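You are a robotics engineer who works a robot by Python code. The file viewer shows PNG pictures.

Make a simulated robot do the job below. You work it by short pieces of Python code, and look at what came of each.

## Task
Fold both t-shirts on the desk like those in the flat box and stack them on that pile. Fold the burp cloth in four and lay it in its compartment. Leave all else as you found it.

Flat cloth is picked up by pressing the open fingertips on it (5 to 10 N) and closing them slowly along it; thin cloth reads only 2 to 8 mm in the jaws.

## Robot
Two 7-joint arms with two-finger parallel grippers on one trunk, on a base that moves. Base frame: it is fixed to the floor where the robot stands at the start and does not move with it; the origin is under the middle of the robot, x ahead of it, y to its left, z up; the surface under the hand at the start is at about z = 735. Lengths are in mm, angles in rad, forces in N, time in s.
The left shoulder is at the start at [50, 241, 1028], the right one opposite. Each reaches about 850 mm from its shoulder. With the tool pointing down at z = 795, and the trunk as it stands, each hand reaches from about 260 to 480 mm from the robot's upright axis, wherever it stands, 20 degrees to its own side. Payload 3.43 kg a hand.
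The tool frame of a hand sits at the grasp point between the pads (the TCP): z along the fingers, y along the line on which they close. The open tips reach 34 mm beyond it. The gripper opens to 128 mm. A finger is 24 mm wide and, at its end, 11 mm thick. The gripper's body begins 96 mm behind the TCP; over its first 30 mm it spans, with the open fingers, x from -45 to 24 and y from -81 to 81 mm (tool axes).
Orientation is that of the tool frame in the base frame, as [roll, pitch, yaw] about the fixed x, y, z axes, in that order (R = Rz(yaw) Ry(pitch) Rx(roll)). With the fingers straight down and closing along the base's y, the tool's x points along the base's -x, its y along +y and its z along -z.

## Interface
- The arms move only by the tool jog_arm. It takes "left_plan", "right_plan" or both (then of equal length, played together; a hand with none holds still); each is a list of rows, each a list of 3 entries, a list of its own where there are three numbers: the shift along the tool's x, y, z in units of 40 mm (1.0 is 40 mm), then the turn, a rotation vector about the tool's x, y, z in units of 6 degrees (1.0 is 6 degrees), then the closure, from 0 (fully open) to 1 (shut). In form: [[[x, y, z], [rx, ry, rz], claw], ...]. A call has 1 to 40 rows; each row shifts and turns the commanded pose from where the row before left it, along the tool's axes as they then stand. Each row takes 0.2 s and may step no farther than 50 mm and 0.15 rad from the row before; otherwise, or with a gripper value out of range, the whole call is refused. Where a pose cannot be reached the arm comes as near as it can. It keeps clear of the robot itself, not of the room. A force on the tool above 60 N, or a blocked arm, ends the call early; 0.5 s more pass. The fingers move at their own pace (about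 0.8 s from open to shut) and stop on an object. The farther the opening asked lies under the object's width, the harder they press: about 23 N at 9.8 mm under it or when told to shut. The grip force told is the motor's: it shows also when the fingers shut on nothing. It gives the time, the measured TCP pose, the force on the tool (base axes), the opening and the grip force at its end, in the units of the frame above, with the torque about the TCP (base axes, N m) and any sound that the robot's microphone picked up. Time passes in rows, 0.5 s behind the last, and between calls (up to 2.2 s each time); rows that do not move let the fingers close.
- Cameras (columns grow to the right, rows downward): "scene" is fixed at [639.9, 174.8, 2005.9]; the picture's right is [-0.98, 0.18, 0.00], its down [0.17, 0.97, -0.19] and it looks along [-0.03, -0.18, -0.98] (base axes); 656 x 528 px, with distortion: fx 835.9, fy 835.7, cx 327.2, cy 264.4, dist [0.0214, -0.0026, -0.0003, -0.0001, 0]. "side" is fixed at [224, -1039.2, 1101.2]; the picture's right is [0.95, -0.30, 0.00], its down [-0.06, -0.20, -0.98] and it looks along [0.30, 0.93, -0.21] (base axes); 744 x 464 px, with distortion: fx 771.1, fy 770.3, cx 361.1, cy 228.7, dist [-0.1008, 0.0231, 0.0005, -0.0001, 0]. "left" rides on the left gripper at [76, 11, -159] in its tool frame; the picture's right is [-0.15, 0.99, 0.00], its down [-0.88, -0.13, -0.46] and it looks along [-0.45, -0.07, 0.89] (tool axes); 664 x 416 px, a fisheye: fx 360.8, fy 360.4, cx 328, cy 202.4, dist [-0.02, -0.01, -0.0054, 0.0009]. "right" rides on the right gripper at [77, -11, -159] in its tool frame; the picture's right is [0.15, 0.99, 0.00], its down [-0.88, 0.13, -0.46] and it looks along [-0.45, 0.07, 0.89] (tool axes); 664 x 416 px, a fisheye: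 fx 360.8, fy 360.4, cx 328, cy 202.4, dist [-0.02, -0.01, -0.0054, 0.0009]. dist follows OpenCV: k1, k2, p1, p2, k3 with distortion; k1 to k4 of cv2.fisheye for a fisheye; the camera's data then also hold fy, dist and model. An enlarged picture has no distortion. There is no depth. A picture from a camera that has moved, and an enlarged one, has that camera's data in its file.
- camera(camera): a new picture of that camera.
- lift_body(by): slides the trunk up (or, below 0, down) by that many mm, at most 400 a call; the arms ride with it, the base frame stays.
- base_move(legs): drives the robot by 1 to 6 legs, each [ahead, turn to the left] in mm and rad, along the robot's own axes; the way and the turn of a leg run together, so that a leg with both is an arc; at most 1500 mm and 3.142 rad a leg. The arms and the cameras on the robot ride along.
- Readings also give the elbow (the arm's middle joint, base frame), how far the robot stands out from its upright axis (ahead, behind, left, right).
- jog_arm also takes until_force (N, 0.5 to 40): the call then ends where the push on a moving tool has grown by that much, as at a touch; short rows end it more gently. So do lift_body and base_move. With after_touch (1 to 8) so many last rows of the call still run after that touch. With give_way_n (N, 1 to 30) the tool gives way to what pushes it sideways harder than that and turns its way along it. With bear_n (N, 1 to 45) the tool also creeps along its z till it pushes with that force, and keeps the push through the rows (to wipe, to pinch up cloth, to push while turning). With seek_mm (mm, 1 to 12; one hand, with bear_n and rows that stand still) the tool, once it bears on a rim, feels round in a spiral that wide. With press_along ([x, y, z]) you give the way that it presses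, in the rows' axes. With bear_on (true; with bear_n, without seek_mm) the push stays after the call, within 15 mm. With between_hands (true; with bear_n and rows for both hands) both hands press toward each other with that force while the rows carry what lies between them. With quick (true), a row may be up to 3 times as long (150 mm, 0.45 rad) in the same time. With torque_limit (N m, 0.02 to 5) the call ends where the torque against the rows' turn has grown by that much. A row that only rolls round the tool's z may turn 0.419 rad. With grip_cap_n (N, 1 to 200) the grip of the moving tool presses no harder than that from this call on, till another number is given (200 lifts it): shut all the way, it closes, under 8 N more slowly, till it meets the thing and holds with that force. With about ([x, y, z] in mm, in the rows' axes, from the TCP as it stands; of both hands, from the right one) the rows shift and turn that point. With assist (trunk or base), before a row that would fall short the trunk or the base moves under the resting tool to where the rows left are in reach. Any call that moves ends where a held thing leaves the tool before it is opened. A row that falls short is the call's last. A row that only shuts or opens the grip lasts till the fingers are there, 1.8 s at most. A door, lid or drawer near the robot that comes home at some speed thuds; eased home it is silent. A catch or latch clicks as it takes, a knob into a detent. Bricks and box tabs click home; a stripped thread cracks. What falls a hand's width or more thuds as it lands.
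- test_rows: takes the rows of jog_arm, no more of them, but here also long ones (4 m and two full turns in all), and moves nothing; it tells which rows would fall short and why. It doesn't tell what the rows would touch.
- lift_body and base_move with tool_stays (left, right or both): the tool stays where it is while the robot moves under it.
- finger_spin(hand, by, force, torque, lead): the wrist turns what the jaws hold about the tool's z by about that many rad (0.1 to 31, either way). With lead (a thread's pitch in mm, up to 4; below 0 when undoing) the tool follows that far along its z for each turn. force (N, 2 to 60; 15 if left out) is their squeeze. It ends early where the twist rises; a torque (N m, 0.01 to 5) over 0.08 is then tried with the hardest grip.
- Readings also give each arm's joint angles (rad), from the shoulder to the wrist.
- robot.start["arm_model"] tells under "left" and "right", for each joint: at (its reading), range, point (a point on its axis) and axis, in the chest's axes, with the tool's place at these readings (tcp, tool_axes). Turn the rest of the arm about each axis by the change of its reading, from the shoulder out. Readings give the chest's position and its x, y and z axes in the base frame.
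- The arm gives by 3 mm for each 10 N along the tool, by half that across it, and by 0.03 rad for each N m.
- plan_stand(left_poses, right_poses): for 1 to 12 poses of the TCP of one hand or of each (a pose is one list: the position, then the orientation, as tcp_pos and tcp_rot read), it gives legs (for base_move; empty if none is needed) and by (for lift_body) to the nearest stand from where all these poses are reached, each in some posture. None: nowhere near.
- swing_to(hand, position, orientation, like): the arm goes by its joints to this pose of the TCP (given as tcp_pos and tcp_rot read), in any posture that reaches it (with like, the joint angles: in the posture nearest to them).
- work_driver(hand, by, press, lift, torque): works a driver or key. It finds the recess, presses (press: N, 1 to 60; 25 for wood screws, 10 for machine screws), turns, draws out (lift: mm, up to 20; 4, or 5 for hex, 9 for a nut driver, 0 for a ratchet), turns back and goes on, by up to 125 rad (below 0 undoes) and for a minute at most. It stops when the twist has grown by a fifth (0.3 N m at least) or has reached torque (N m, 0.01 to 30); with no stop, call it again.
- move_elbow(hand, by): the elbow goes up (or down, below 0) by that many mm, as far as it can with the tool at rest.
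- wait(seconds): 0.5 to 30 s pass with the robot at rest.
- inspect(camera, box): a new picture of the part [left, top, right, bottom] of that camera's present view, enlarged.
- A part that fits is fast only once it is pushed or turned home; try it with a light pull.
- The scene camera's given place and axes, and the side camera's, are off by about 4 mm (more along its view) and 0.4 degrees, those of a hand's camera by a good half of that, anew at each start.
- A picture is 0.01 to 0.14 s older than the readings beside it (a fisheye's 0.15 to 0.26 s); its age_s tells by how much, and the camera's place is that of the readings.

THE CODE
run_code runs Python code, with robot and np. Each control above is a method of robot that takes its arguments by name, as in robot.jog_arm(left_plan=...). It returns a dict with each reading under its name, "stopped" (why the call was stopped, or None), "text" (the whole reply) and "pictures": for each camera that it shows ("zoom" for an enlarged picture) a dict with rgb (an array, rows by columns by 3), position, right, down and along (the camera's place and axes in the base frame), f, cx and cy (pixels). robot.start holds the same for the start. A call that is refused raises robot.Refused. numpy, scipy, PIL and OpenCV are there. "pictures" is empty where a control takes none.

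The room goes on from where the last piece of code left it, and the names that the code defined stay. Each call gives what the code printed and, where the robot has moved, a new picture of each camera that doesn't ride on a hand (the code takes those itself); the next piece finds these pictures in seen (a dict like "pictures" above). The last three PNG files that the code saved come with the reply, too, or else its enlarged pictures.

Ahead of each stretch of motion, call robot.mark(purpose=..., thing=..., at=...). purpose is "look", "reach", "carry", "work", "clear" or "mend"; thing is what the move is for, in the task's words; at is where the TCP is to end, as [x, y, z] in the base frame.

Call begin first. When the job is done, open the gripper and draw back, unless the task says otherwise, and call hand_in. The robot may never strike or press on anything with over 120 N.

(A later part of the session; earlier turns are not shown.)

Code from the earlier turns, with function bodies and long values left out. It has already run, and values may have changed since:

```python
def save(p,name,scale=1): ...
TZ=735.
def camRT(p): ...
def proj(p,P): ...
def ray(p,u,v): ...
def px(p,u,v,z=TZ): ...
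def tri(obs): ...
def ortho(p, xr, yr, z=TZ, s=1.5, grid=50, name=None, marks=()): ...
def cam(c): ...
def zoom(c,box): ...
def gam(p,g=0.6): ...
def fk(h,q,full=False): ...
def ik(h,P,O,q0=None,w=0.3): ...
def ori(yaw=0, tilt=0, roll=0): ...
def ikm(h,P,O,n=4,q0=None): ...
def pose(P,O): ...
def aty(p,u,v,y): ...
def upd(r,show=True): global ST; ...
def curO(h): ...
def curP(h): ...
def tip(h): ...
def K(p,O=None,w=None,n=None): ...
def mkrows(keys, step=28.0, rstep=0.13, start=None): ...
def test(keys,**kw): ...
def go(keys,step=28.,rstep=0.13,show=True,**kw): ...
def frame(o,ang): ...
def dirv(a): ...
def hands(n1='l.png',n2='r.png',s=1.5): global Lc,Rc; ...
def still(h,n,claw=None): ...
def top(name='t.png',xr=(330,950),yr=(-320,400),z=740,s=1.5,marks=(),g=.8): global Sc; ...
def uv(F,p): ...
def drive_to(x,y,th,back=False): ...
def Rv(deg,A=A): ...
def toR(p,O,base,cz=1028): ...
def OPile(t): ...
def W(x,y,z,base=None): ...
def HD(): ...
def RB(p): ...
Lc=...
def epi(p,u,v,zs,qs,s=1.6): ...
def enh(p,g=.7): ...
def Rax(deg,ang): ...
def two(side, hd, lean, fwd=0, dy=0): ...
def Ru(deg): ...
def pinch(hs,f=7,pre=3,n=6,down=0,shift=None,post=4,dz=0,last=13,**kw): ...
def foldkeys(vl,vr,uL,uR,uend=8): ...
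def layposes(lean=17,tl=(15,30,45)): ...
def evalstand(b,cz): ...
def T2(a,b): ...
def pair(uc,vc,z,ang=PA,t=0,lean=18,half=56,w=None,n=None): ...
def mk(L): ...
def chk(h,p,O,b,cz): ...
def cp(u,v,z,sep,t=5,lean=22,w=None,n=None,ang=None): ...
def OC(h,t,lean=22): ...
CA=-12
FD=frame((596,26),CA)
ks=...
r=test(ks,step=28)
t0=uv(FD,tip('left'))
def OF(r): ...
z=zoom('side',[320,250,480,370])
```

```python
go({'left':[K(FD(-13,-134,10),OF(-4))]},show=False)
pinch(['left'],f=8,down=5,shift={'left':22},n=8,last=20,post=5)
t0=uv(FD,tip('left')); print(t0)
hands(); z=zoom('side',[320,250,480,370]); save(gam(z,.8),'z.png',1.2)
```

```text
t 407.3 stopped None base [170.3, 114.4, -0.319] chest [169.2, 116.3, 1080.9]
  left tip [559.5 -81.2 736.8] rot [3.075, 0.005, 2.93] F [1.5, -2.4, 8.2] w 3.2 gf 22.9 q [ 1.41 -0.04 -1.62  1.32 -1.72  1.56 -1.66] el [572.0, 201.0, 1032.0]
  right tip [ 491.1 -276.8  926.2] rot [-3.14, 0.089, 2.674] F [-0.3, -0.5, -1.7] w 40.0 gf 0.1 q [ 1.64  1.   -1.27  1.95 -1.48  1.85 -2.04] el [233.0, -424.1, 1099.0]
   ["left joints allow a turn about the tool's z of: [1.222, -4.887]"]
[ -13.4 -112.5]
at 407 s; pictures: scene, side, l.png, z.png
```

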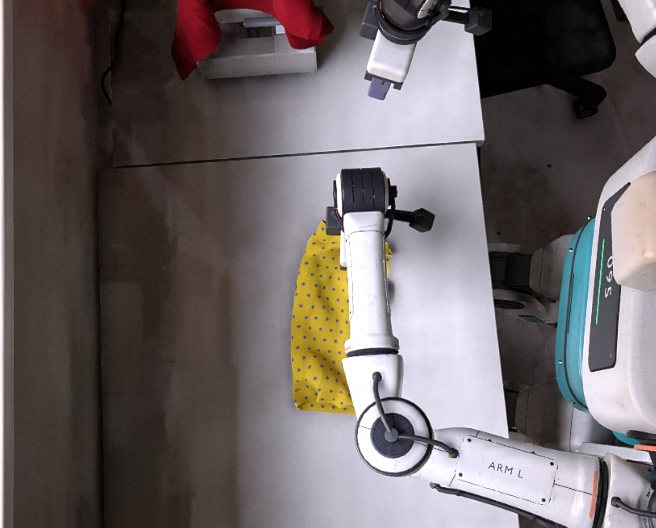

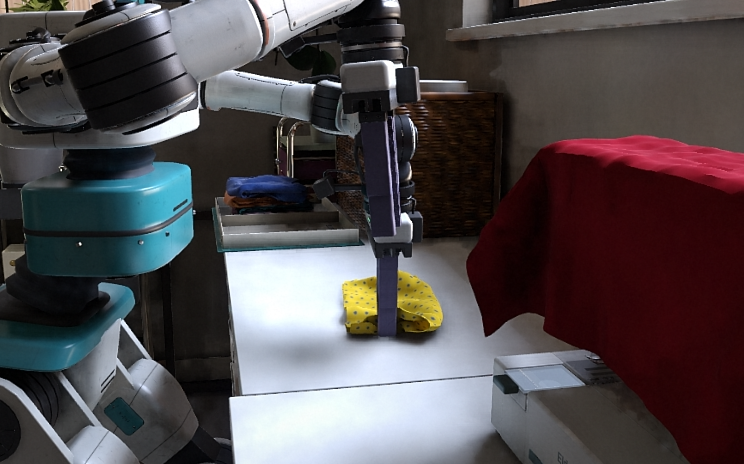

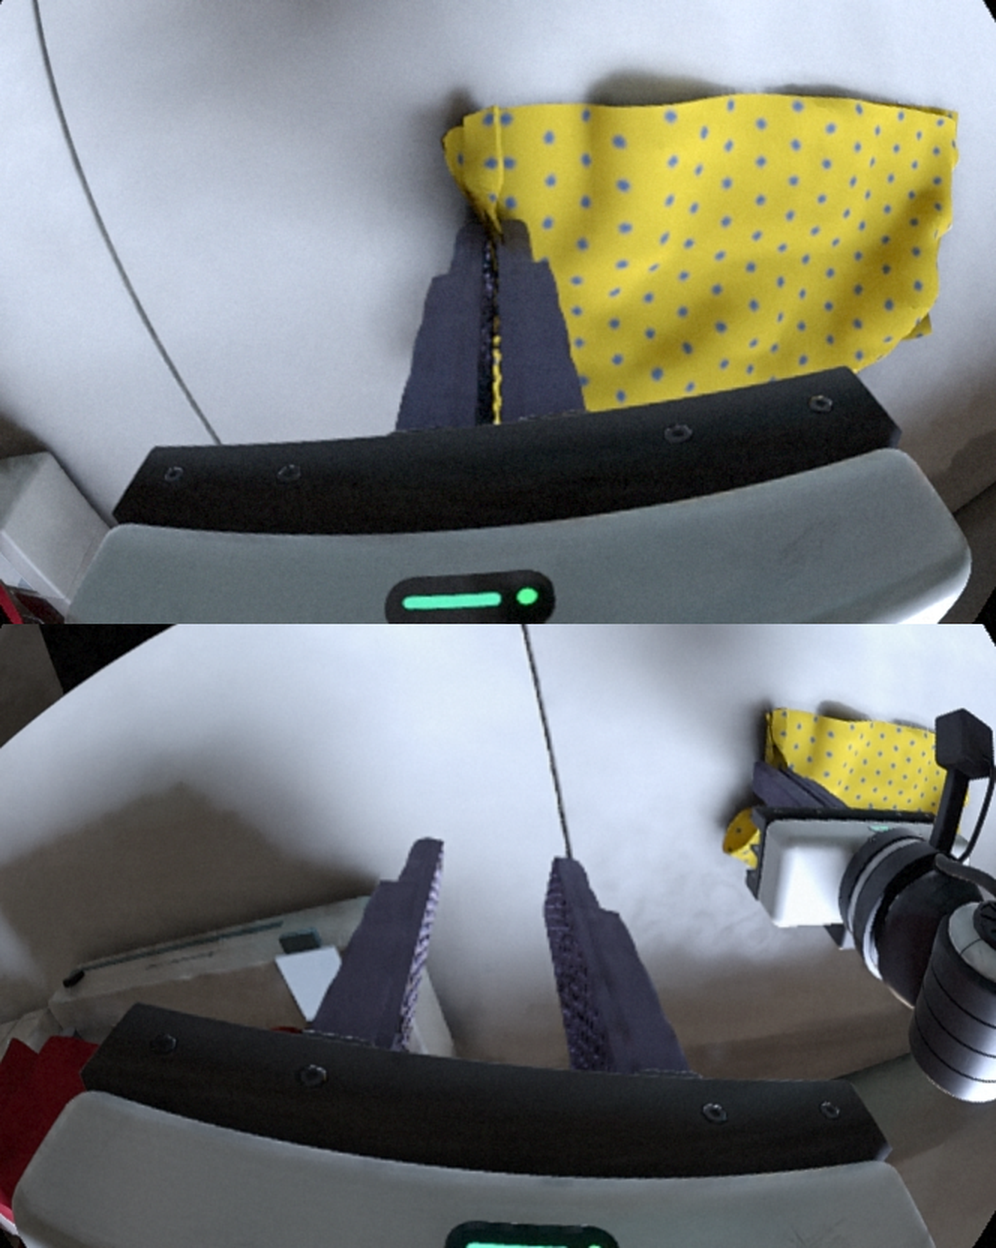

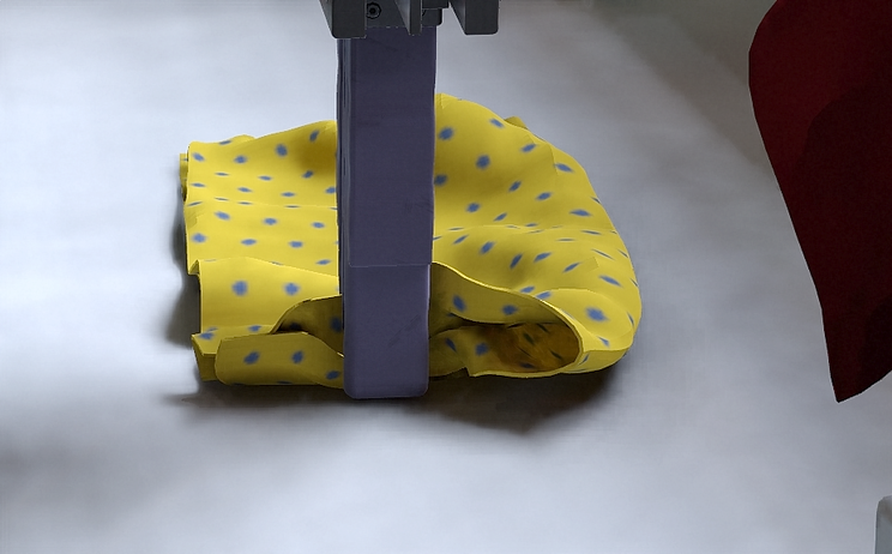

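```python
robot.mark(purpose='work',thing='burp cloth, second fold',at=list(map(float,FD(-13,130,45))))
go({'left':[K(FD(-13,-106,32),OF(0)),K(FD(-13,-84,68),OF(6))]},step=18)
hands(); z=zoom('side',[320,230,480,350]); save(gam(z,.8),'z.png',1.2)
```

```text
t 408.8 stopped None base [170.3, 114.4, -0.319] chest [169.7, 116.0, 1080.8]
  left tip [566.6 -52.2 798.9] rot [-3.037, -0.002, 2.936] F [0.0, -0.1, -1.5] w 3.0 gf 23.3 q [ 1.47  0.21 -1.49  1.62 -1.66  1.53 -1.62] el [598.0, 275.0, 1051.0]
  right tip [ 491.5 -276.9  925.9] rot [-3.142, 0.089, 2.674] F [-0.5, -0.1, -0.9] w 40.0 gf 0.2 q [ 1.64  1.   -1.27  1.95 -1.48  1.85 -2.04] el [233.0, -424.1, 1099.0]
   ["left joints allow a turn about the tool's z of: [1.222, -4.712]"]
  !! left off by [ 0.8  1.3 -4.1]
at 409 s; pictures: scene, side, l.png, z.png
```

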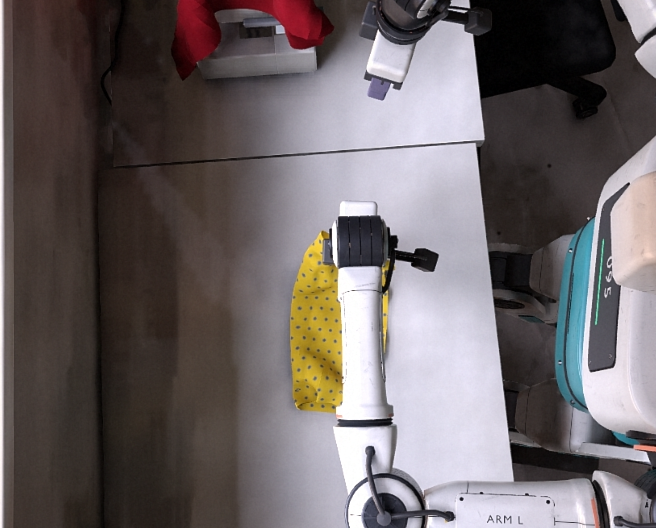

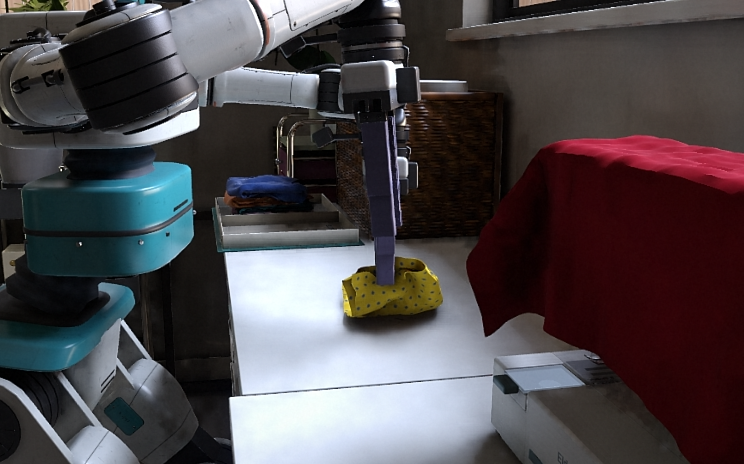

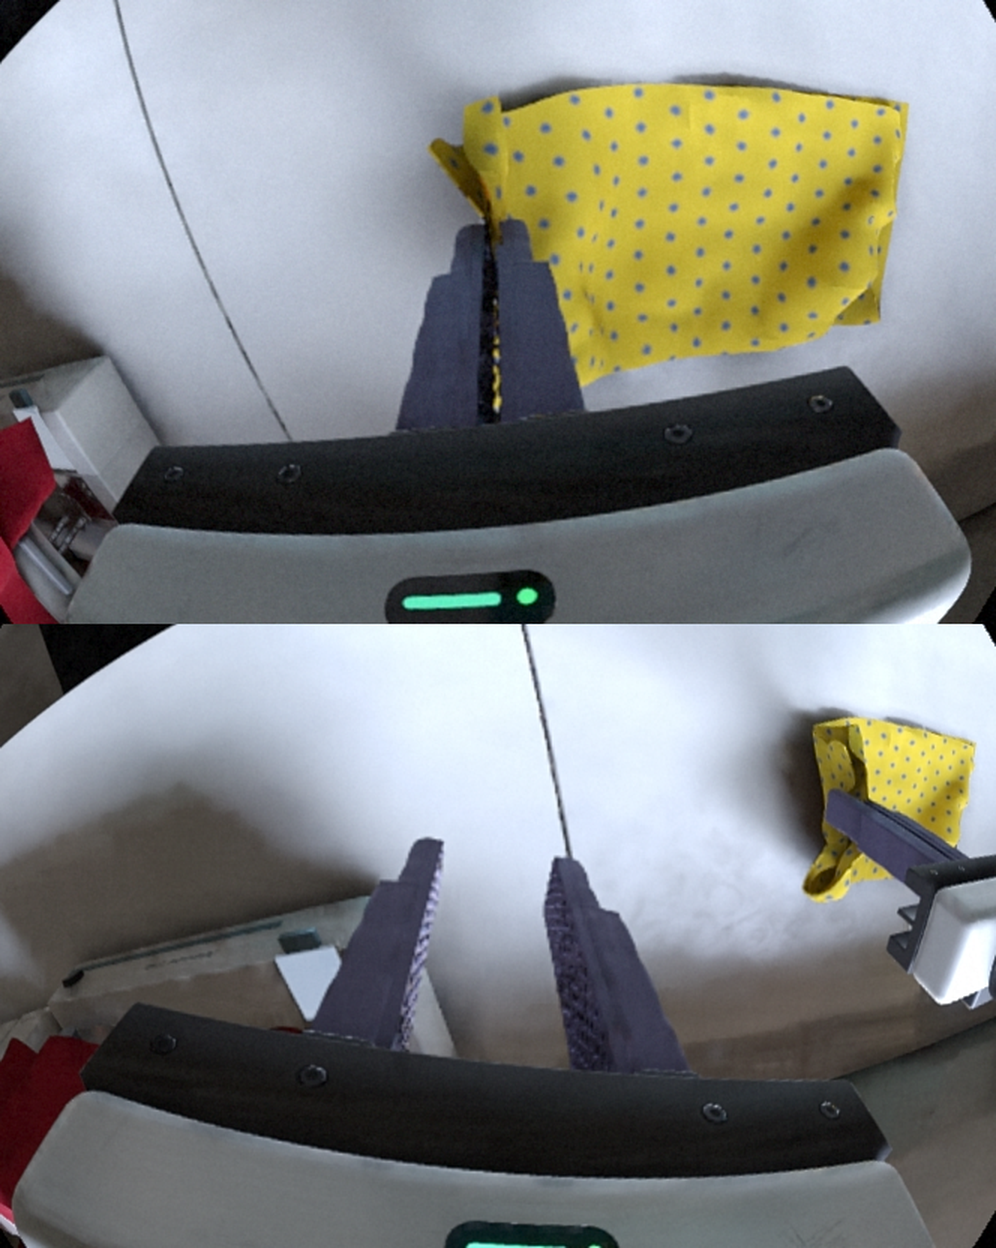

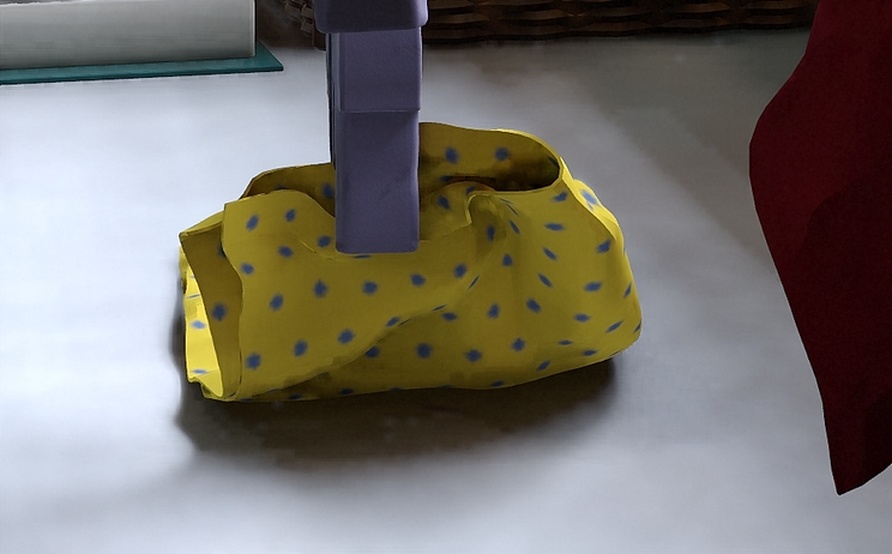

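```python
ks={'left':[K(FD(-13,-48,92),OF(14)),K(FD(-13,0,100),OF(24)),K(FD(-12,50,85),OF(34)),K(FD(-11,88,54),OF(42)),K(FD(-11,104,32),OF(45))]}
r=test(ks,step=18)
if 'every row' in r['text']:
    go(ks,step=18)
    hands(); zs=zoom('scene',[260,200,440,460]); ortho(gam(zs,1.1),(480,720),(-60,240),737,3,25,'a.png')
    z=zoom('side',[320,230,480,350]); save(gam(z,.8),'z.png',1.2)
```

```text
14 rows: every row is in reach
t 411.9 stopped None base [170.3, 114.4, -0.319] chest [169.7, 116.1, 1080.8]
  left tip [607.7 130.2 766.9] rot [-2.354, -0.002, 2.932] F [0.1, -0.6, -0.8] w 3.0 gf 22.5 q [ 0.91  1.21 -1.2   1.95 -1.22  0.89 -2.58] el [483.0, 564.0, 1008.0]
  right tip [ 491.5 -276.9  925.9] rot [-3.14, 0.089, 2.674] F [0.0, -0.2, -0.6] w 40.0 gf 0.0 q [ 1.64  1.   -1.27  1.95 -1.48  1.85 -2.04] el [233.0, -424.1, 1099.0]
   ["left joints allow a turn about the tool's z of: [0.349, -5.76]"]
at 412 s; pictures: scene, side, l.png, a.png, z.png
```

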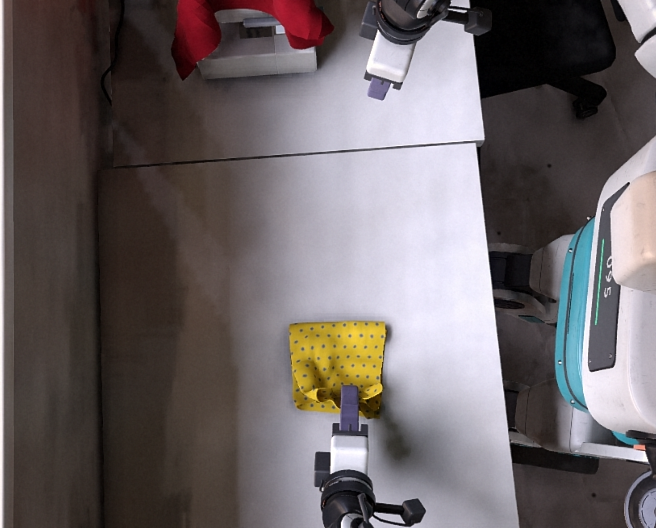

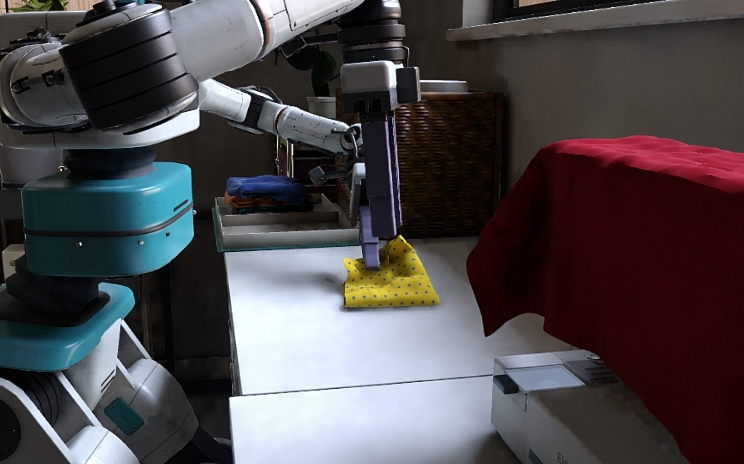

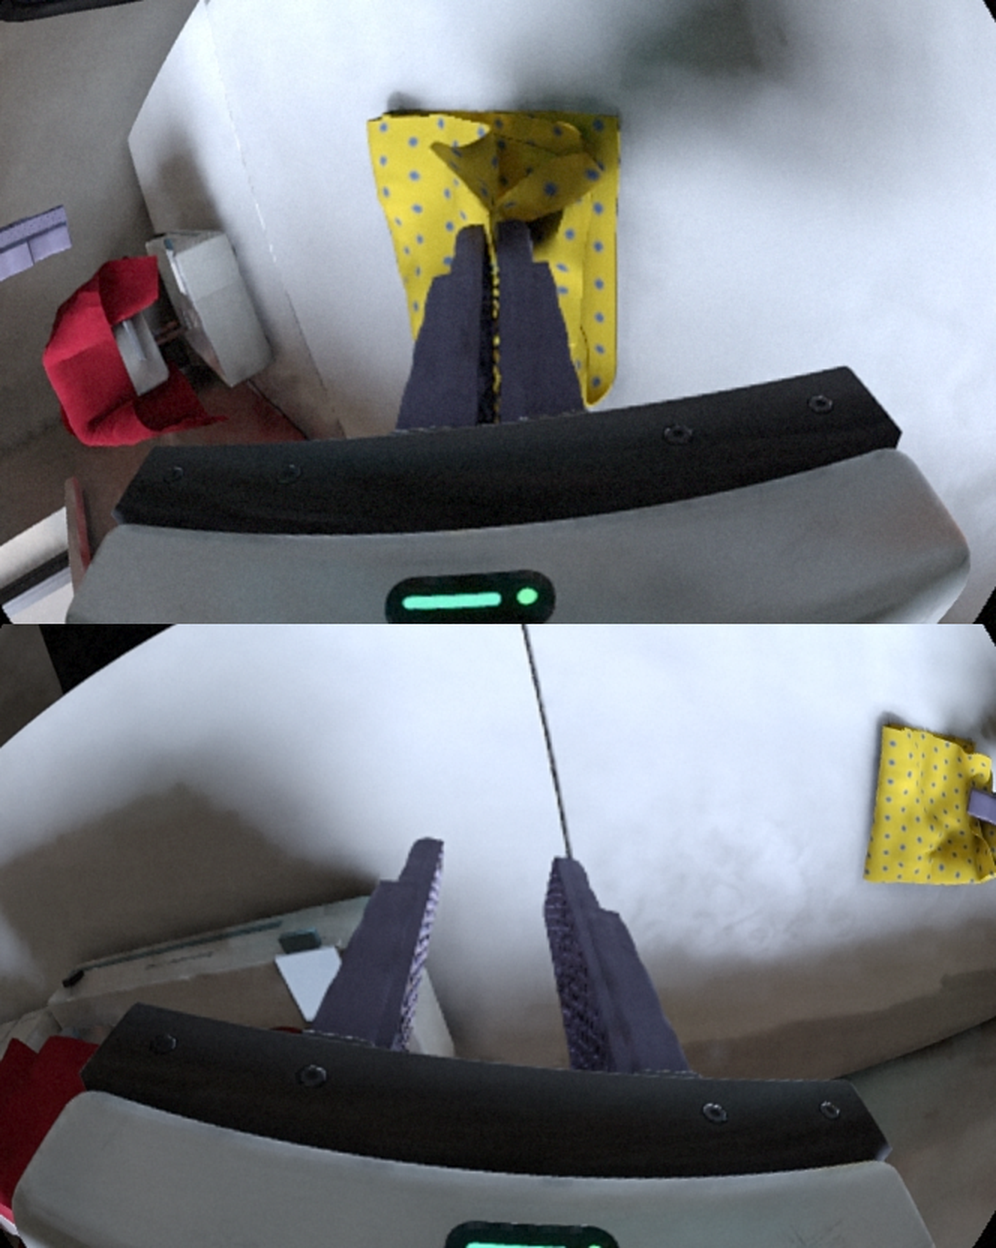

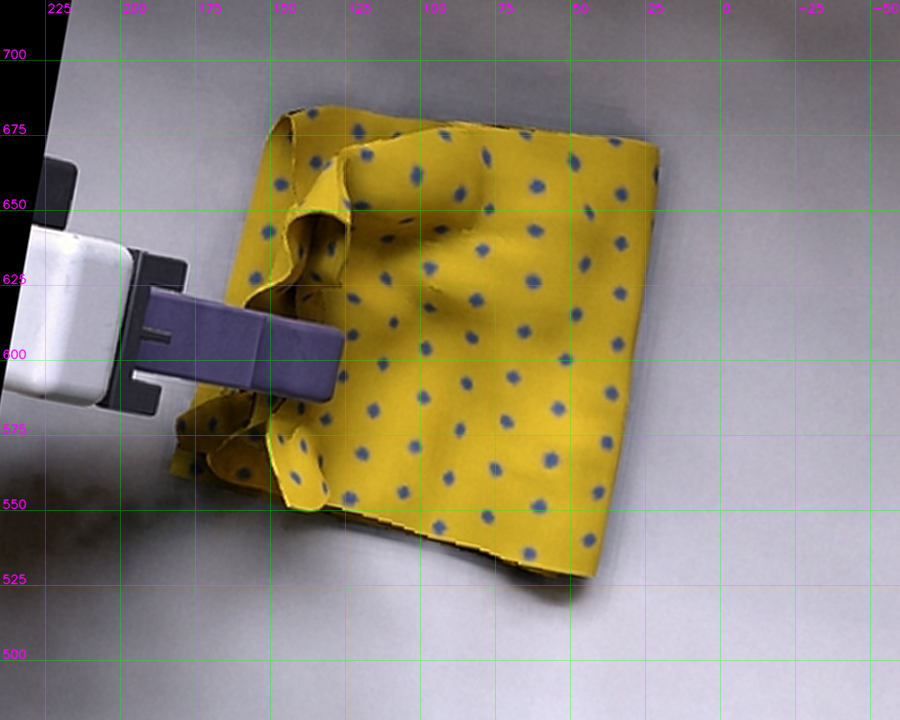

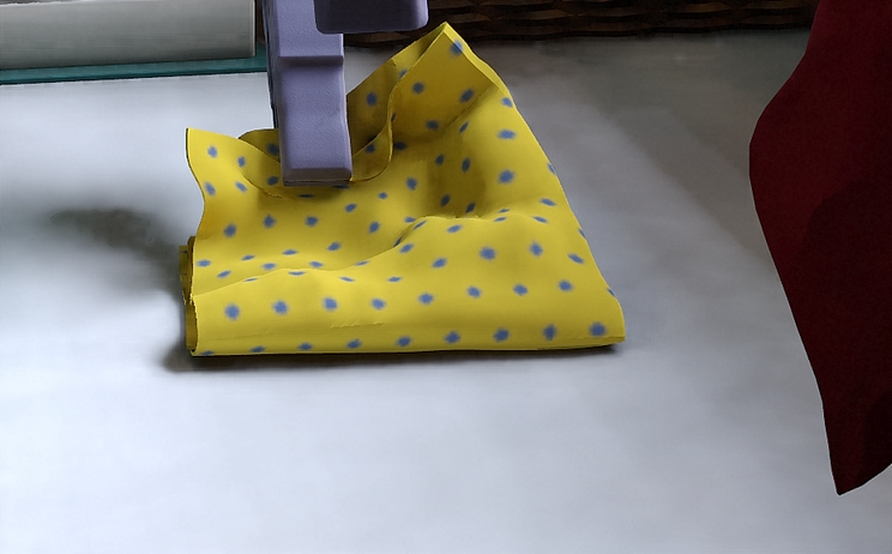

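```python
ks={'left':[K(FD(-11,112,30),OF(30),26,3),K(FD(-10,132,26),OF(16)),K(FD(-8,165,24),OF(8)),K(FD(-8,190,75),OF(8),40)]}
r=test(ks,step=12)
if 'every row' in r['text']:
    robot.mark(purpose='clear',thing='burp cloth end',at=list(map(float,FD(-8,195,108))))
    go(ks,step=12)
    hands(); zs=zoom('scene',[260,200,440,460]); ortho(gam(zs,1.1),(480,720),(-60,240),737,3,25,'a.png')
    z=zoom('side',[320,230,480,350]); save(gam(z,.8),'z.png',1.2)
```

```text
13 rows: every row is in reach
t 415.7 stopped None base [170.3, 114.4, -0.319] chest [169.7, 116.2, 1080.6]
  left tip [627.1 213.4 809.9] rot [-2.998, 0.002, 2.932] F [2.3, 0.4, -1.7] w 40.5 gf 0.1 q [ 1.32  1.09 -1.29  2.06 -1.58  1.55 -2.08] el [528.0, 530.0, 1046.0]
  right tip [ 491.5 -276.8  925.9] rot [-3.14, 0.089, 2.674] F [-0.8, 0.2, -0.1] w 40.0 gf 0.0 q [ 1.64  1.   -1.27  1.95 -1.48  1.85 -2.04] el [234.0, -424.0, 1099.0]
   ["left joints allow a turn about the tool's z of: [0.873, -5.061]"]
at 416 s; pictures: scene, side, l.png, a.png, z.png
```

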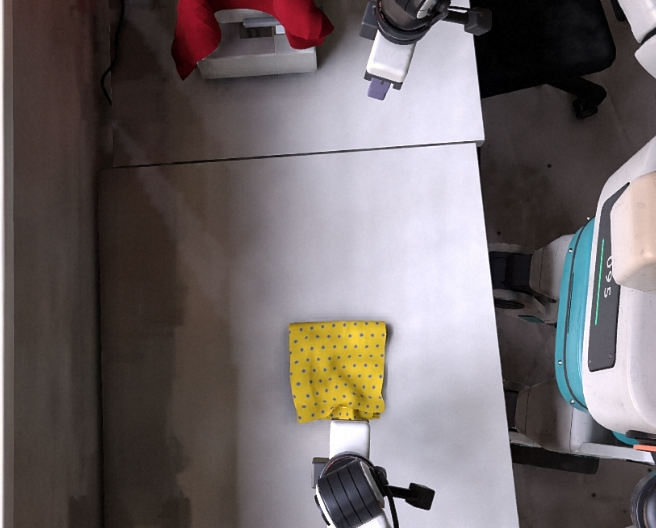

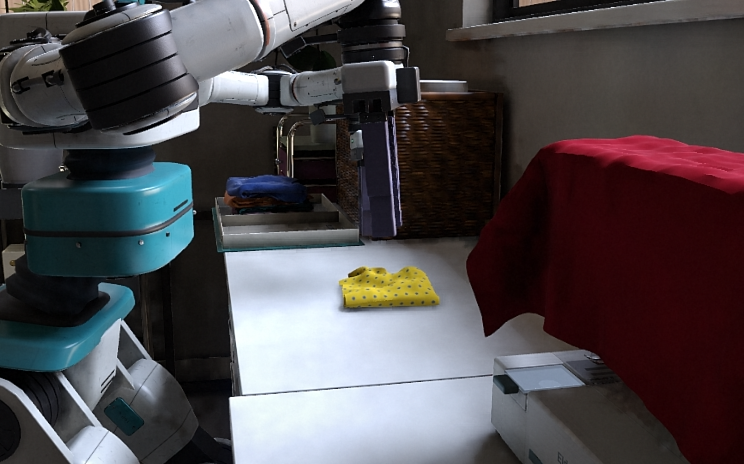

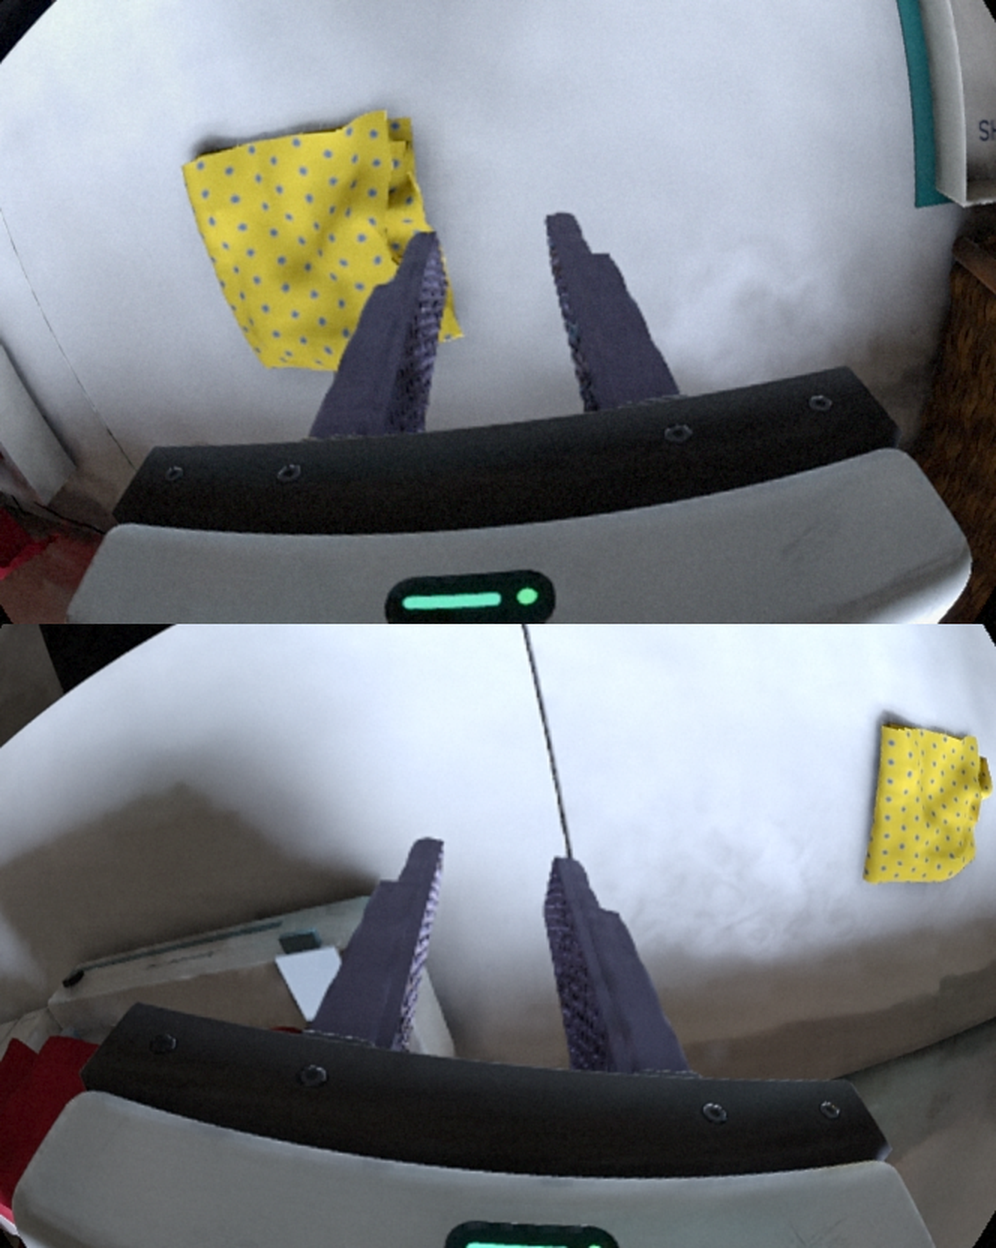

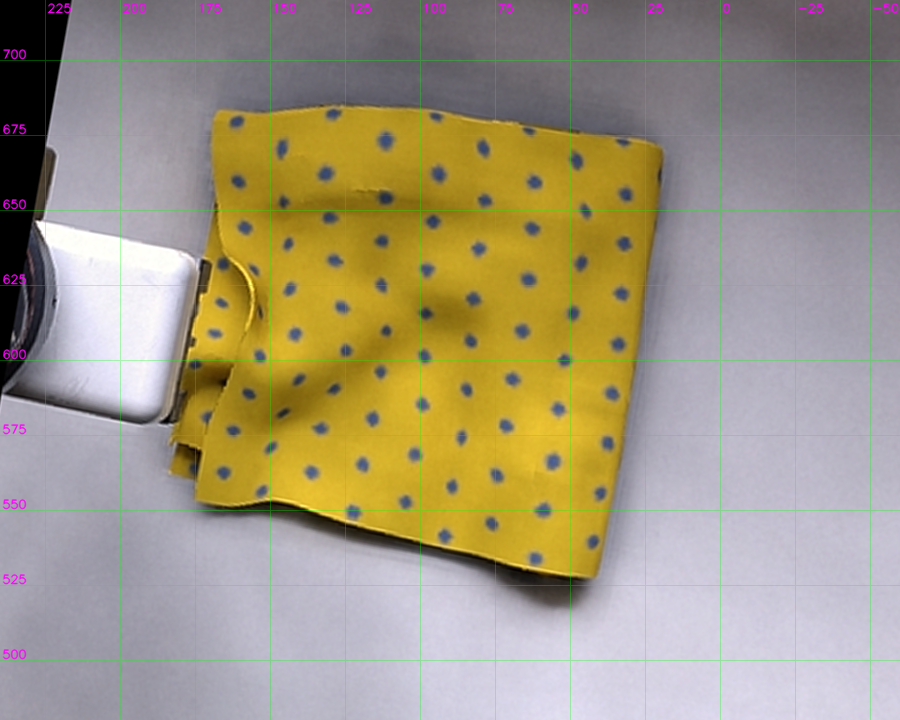

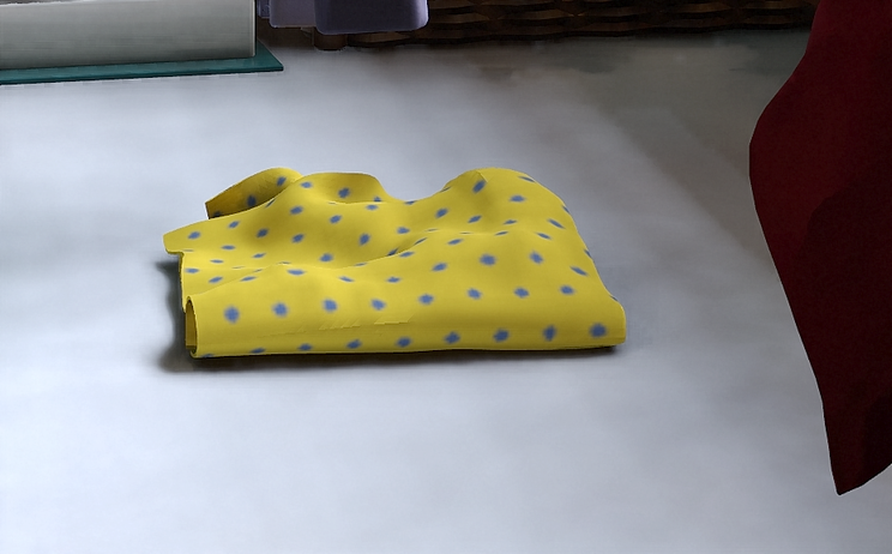

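```python
e1=px(Lc,184/1.5,166/1.5,747); e2=px(Lc,265/1.5,366/1.5,745); print(e1,e2)
FE=frame((606,24),-9); print(uv(FE,e1),uv(FE,e2))
OE=Rax(5,-99)@ori(-9,0)
ks={'left':[K(FE(-3,60,75),OE,40),K(FE(0,10,48)),K(FE(0,9,16))]}
r=test(ks,step=25)
if 'every row' in r['text']:
    robot.mark(purpose='reach',thing='folded edge of the burp cloth',at=list(map(float,FE(0,6,42))))
    go(ks,step=25); hands()
```

```text
[535.94825955  39.55893758 747.        ] [677.44302779  18.87459992 745.        ]
[-71.6   4.4] [71.4  6.1]
11 rows: every row is in reach
t 418.3 stopped None base [170.3, 114.4, -0.319] chest [169.7, 116.1, 1080.6]
  left tip [607.2  32.6 750.3] rot [3.046, -0.002, 2.979] F [1.7, -0.5, 0.2] w 40.5 gf 0.0 q [ 1.35  0.31 -1.49  1.61 -1.78  1.68 -1.69] el [597.0, 308.0, 1018.0]
  right tip [ 491.5 -276.9  925.9] rot [-3.14, 0.089, 2.674] F [0.3, 0.6, -0.9] w 40.0 gf 0.0 q [ 1.64  1.   -1.27  1.95 -1.48  1.85 -2.04] el [234.0, -424.0, 1099.0]
   ["left joints allow a turn about the tool's z of: [1.222, -4.712]"]
at 418 s; pictures: scene, side, l.png
```

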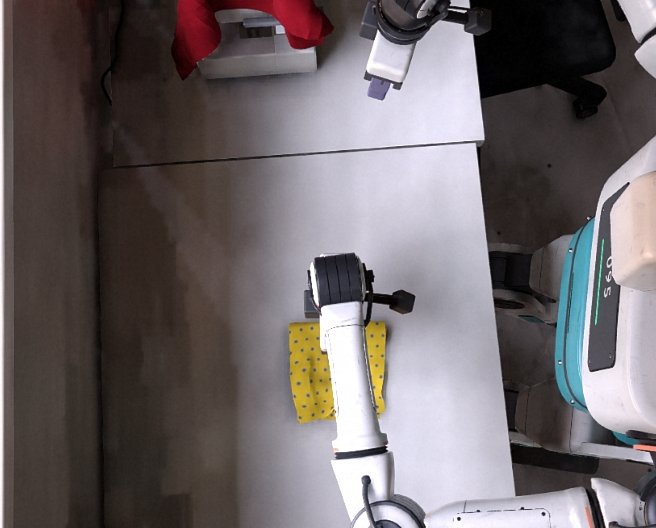

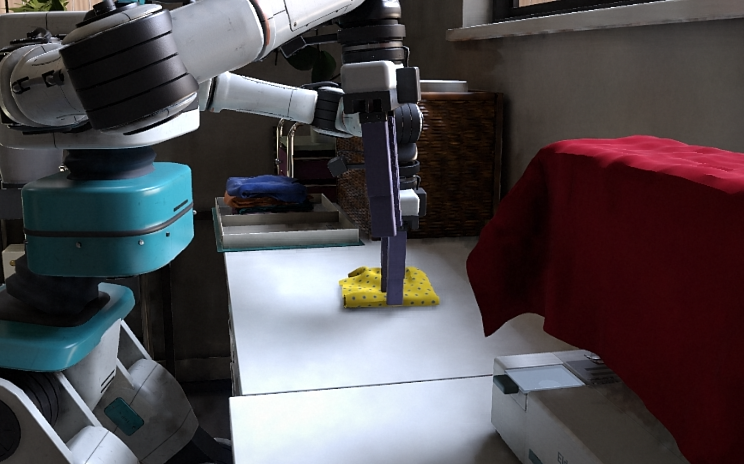

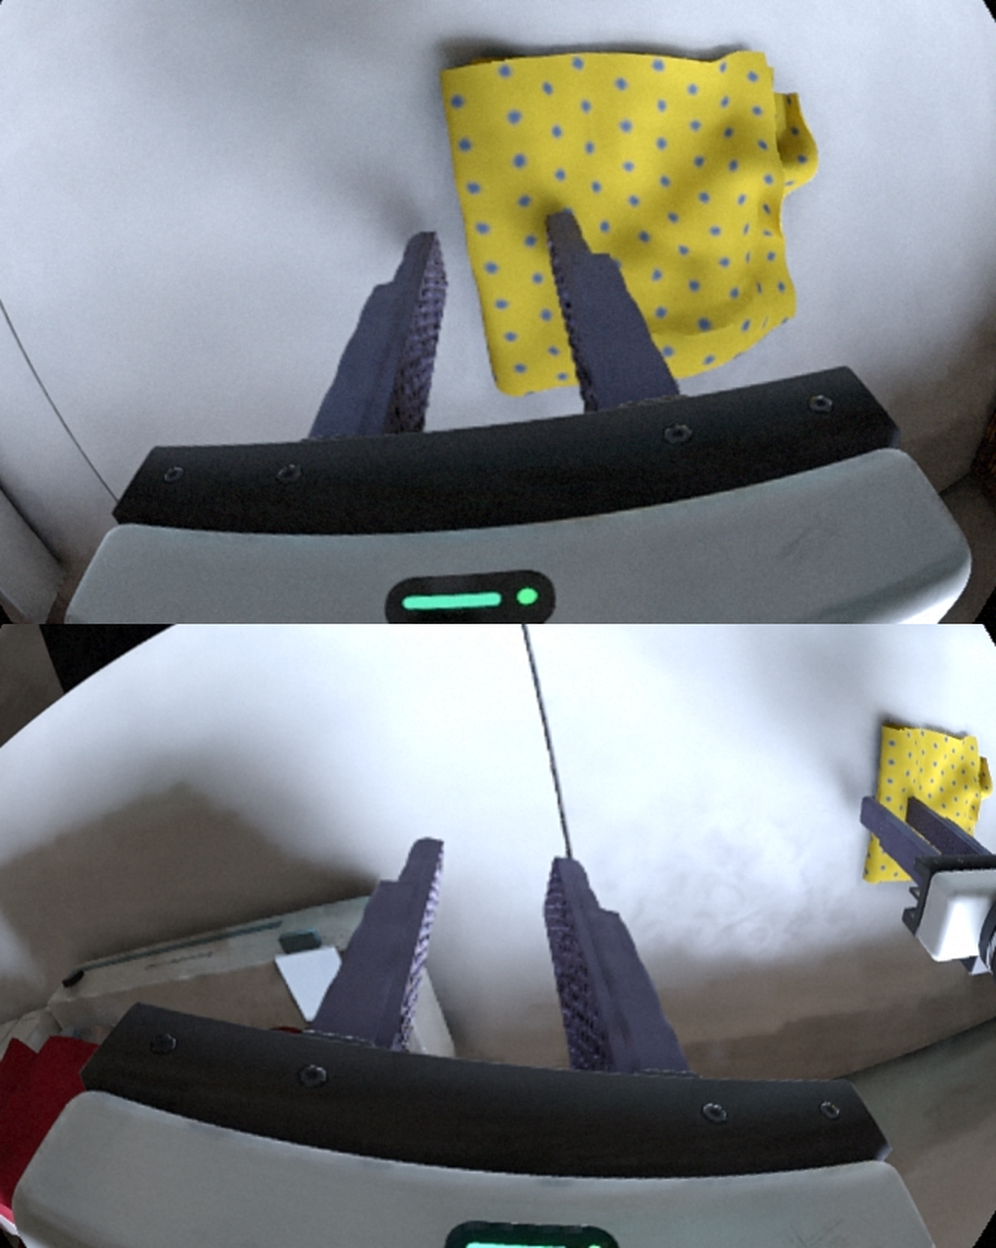

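```python
pinch(['left'],f=6,down=8,shift={'left':12},n=4,last=20,post=5)
BA=-5.5; FX=frame((552,572),BA)
def OB(t): return Rax(-t,BA)@ori(BA+90,0)
C1=[K(FE(0,30,50),ori(-9,0)),K(FE(0,70,120)),K(FE(-5,130,175),ori(0,0)),K([600,330,TZ+190],ori(35,0)),K(FX(70,-70,188),Rax(-4,BA)@ori(72,0)),K(FX(88,0,160),OB(8))]
C2=[K(FX(84,0,120),OB(12)),K(FX(60,0,102),OB(18)),K(FX(20,0,80),OB(28)),K(FX(-25,0,50),OB(40)),K(FX(-52,0,26),OB(48)),K(FX(-54,0,26),OB(48),24,2),K(FX(-85,0,30),OB(40)),K(FX(-90,0,90),OB(20))]
r=test({'left':C1+C2},step=38)
```

```text
t 421.7 stopped None base [170.3, 114.4, -0.319] chest [169.2, 116.1, 1080.6]
  left tip [609.3  44.1 737.8] rot [3.054, 0.0, 2.979] F [0.9, -2.9, 6.2] w 11.7 gf 22.8 q [ 1.33  0.36 -1.51  1.64 -1.8   1.66 -1.7 ] el [597.0, 321.0, 1012.0]
  right tip [ 491.  -276.9  926. ] rot [-3.14, 0.089, 2.674] F [0.2, 0.6, -0.9] w 40.0 gf 0.0 q [ 1.64  1.   -1.27  1.95 -1.48  1.85 -2.04] el [234.0, -424.0, 1099.0]
   ["left joints allow a turn about the tool's z of: [1.222, -4.887]"]
37 rows: left hand would fall short: row 28, 29, 30, 33, 34, 36, 37 (row 28: joint 2 at its end (1 is at the shoulder); short by 5.0 mm and 0.017 rad; another posture of the arm reaches the last pose; with assist the robot looks for a place from which the rows are in reach)
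at 422 s; pictures: scene, side
```

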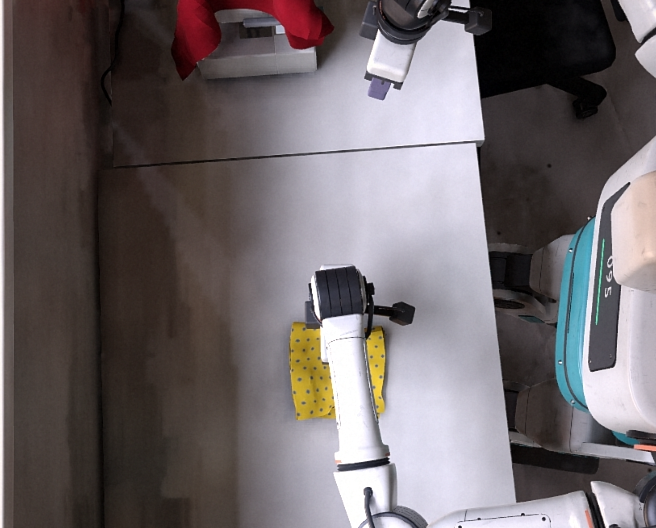

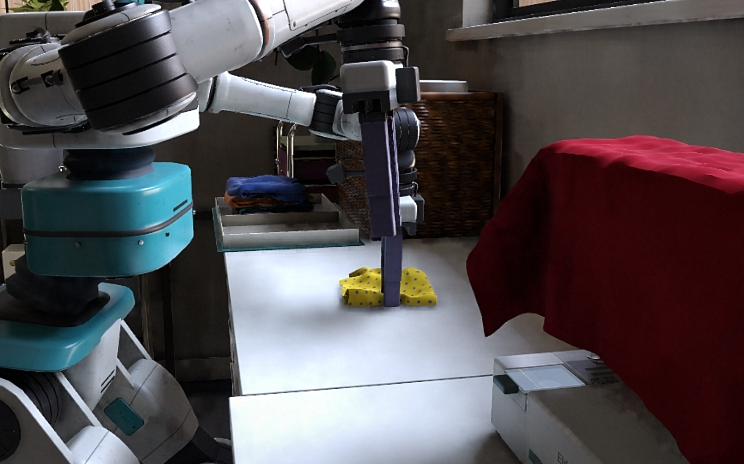

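```python
robot.mark(purpose='carry',thing='burp cloth to its compartment',at=list(map(float,FX(-78,0,50))))
go({'left':[K(FE(0,30,50),ori(-9,0)),K(FE(0,65,120)),K(FE(0,105,185),ori(8,0))]},step=24,show=False)
upd(robot.base_move(legs=[[0,float(np.radians(38))]]))
hands(); z=zoom('side',[200,100,420,300]); save(gam(z,.7),'z.png',1.2)
```

```text
t 426.7 stopped None base [170.6, 114.3, 0.338] chest [169.8, 115.9, 1080.6]
  left tip [518.1 404.5 916.4] rot [3.136, 0.0, -2.337] F [1.8, 1.7, -0.8] w 10.8 gf 21.2 q [ 1.72  0.68 -1.41  1.85 -1.39  1.78 -1.48] el [313.0, 613.0, 1121.0]
  right tip [665.3   3.5 926. ] rot [-3.14, 0.089, -2.946] F [-0.1, -0.1, 0.6] w 40.0 gf 0.1 q [ 1.64  1.   -1.27  1.95 -1.48  1.85 -2.04] el [552.0, -271.0, 1099.0]
at 427 s; pictures: scene, side, l.png, z.png
```

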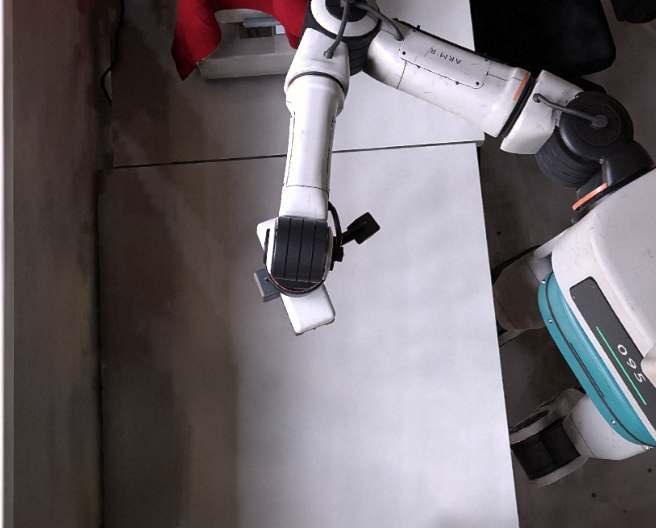

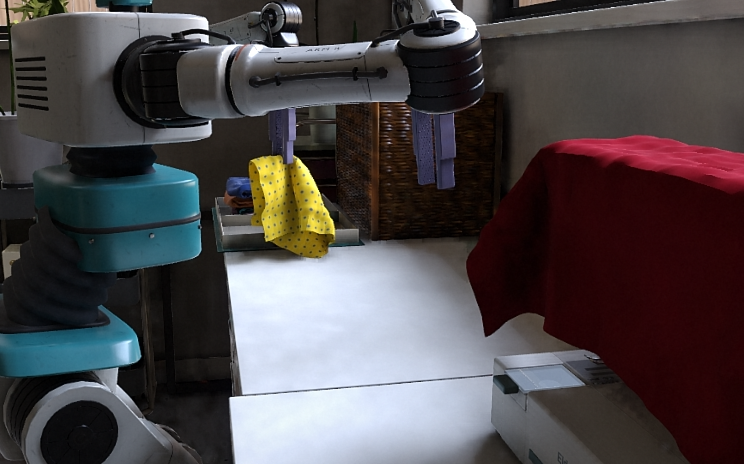

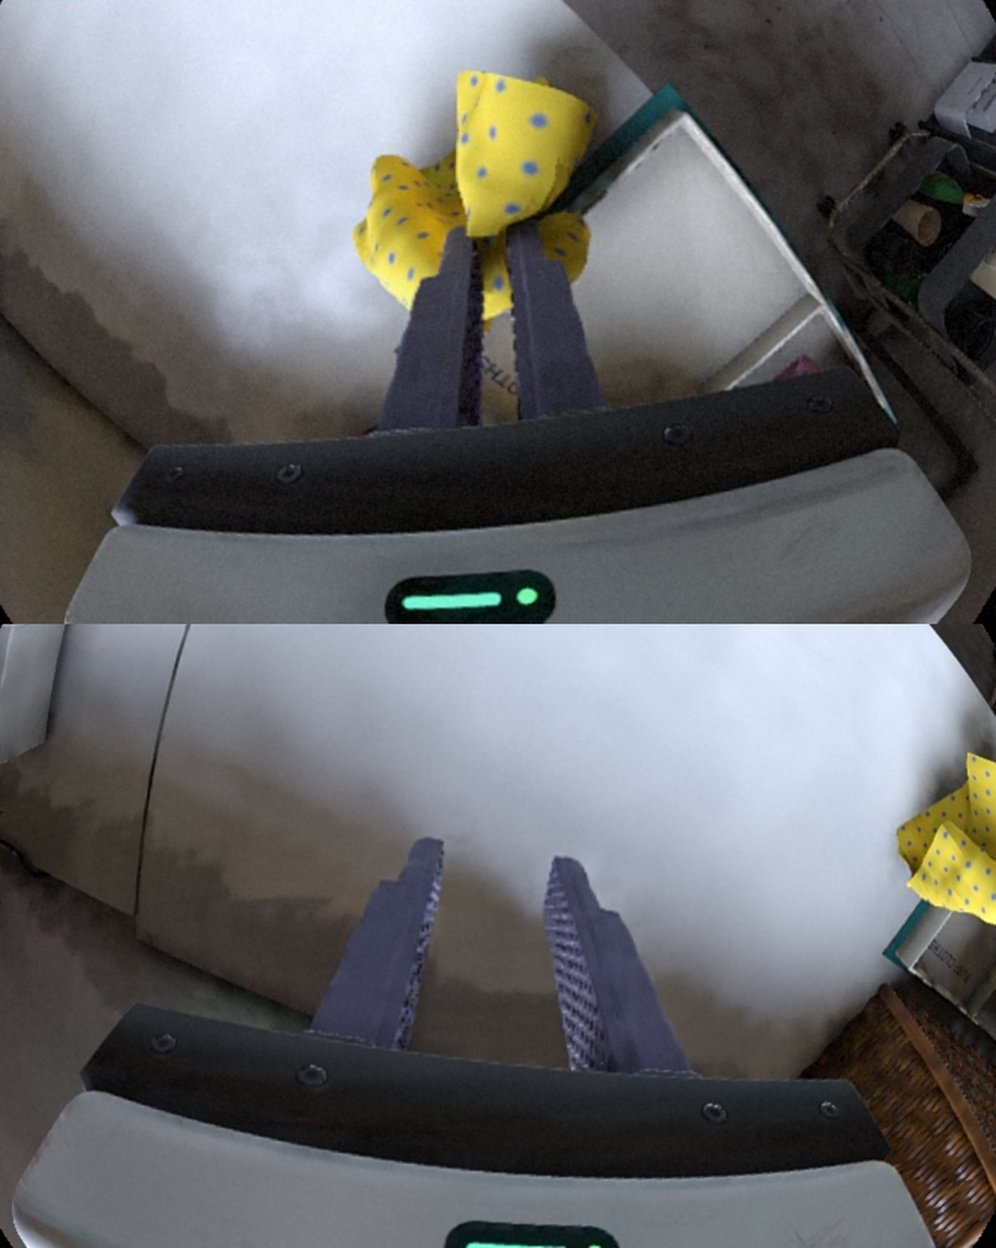

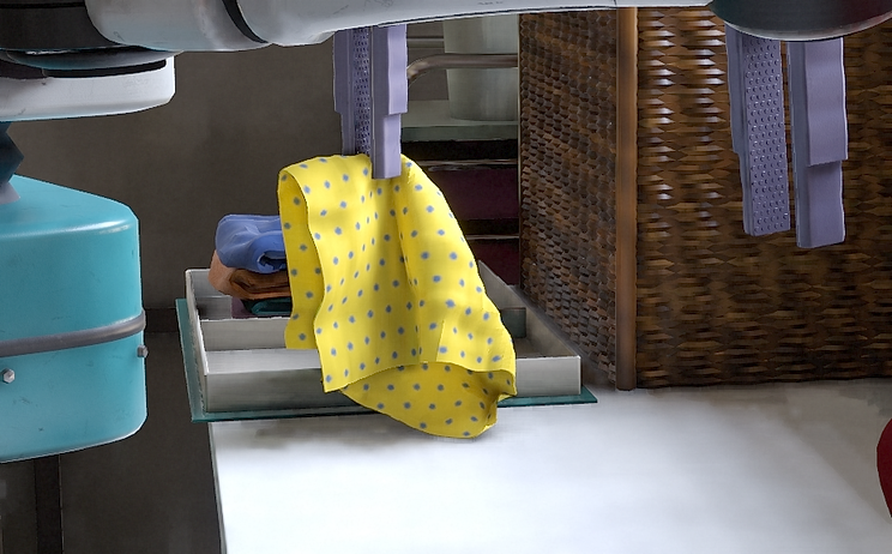

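```python
z=zoom('side',[235,140,355,270]); save(gam(z,.9),'z.png',1.6)
z2=zoom('left',[215,30,425,230]); save(gam(z2,.9),'a.png',1.5)
z3=zoom('right',[560,60,664,230]); save(gam(z3,.9),'b.png',1.5)
```

```text
at 428 s; pictures: z.png, a.png, b.png
```

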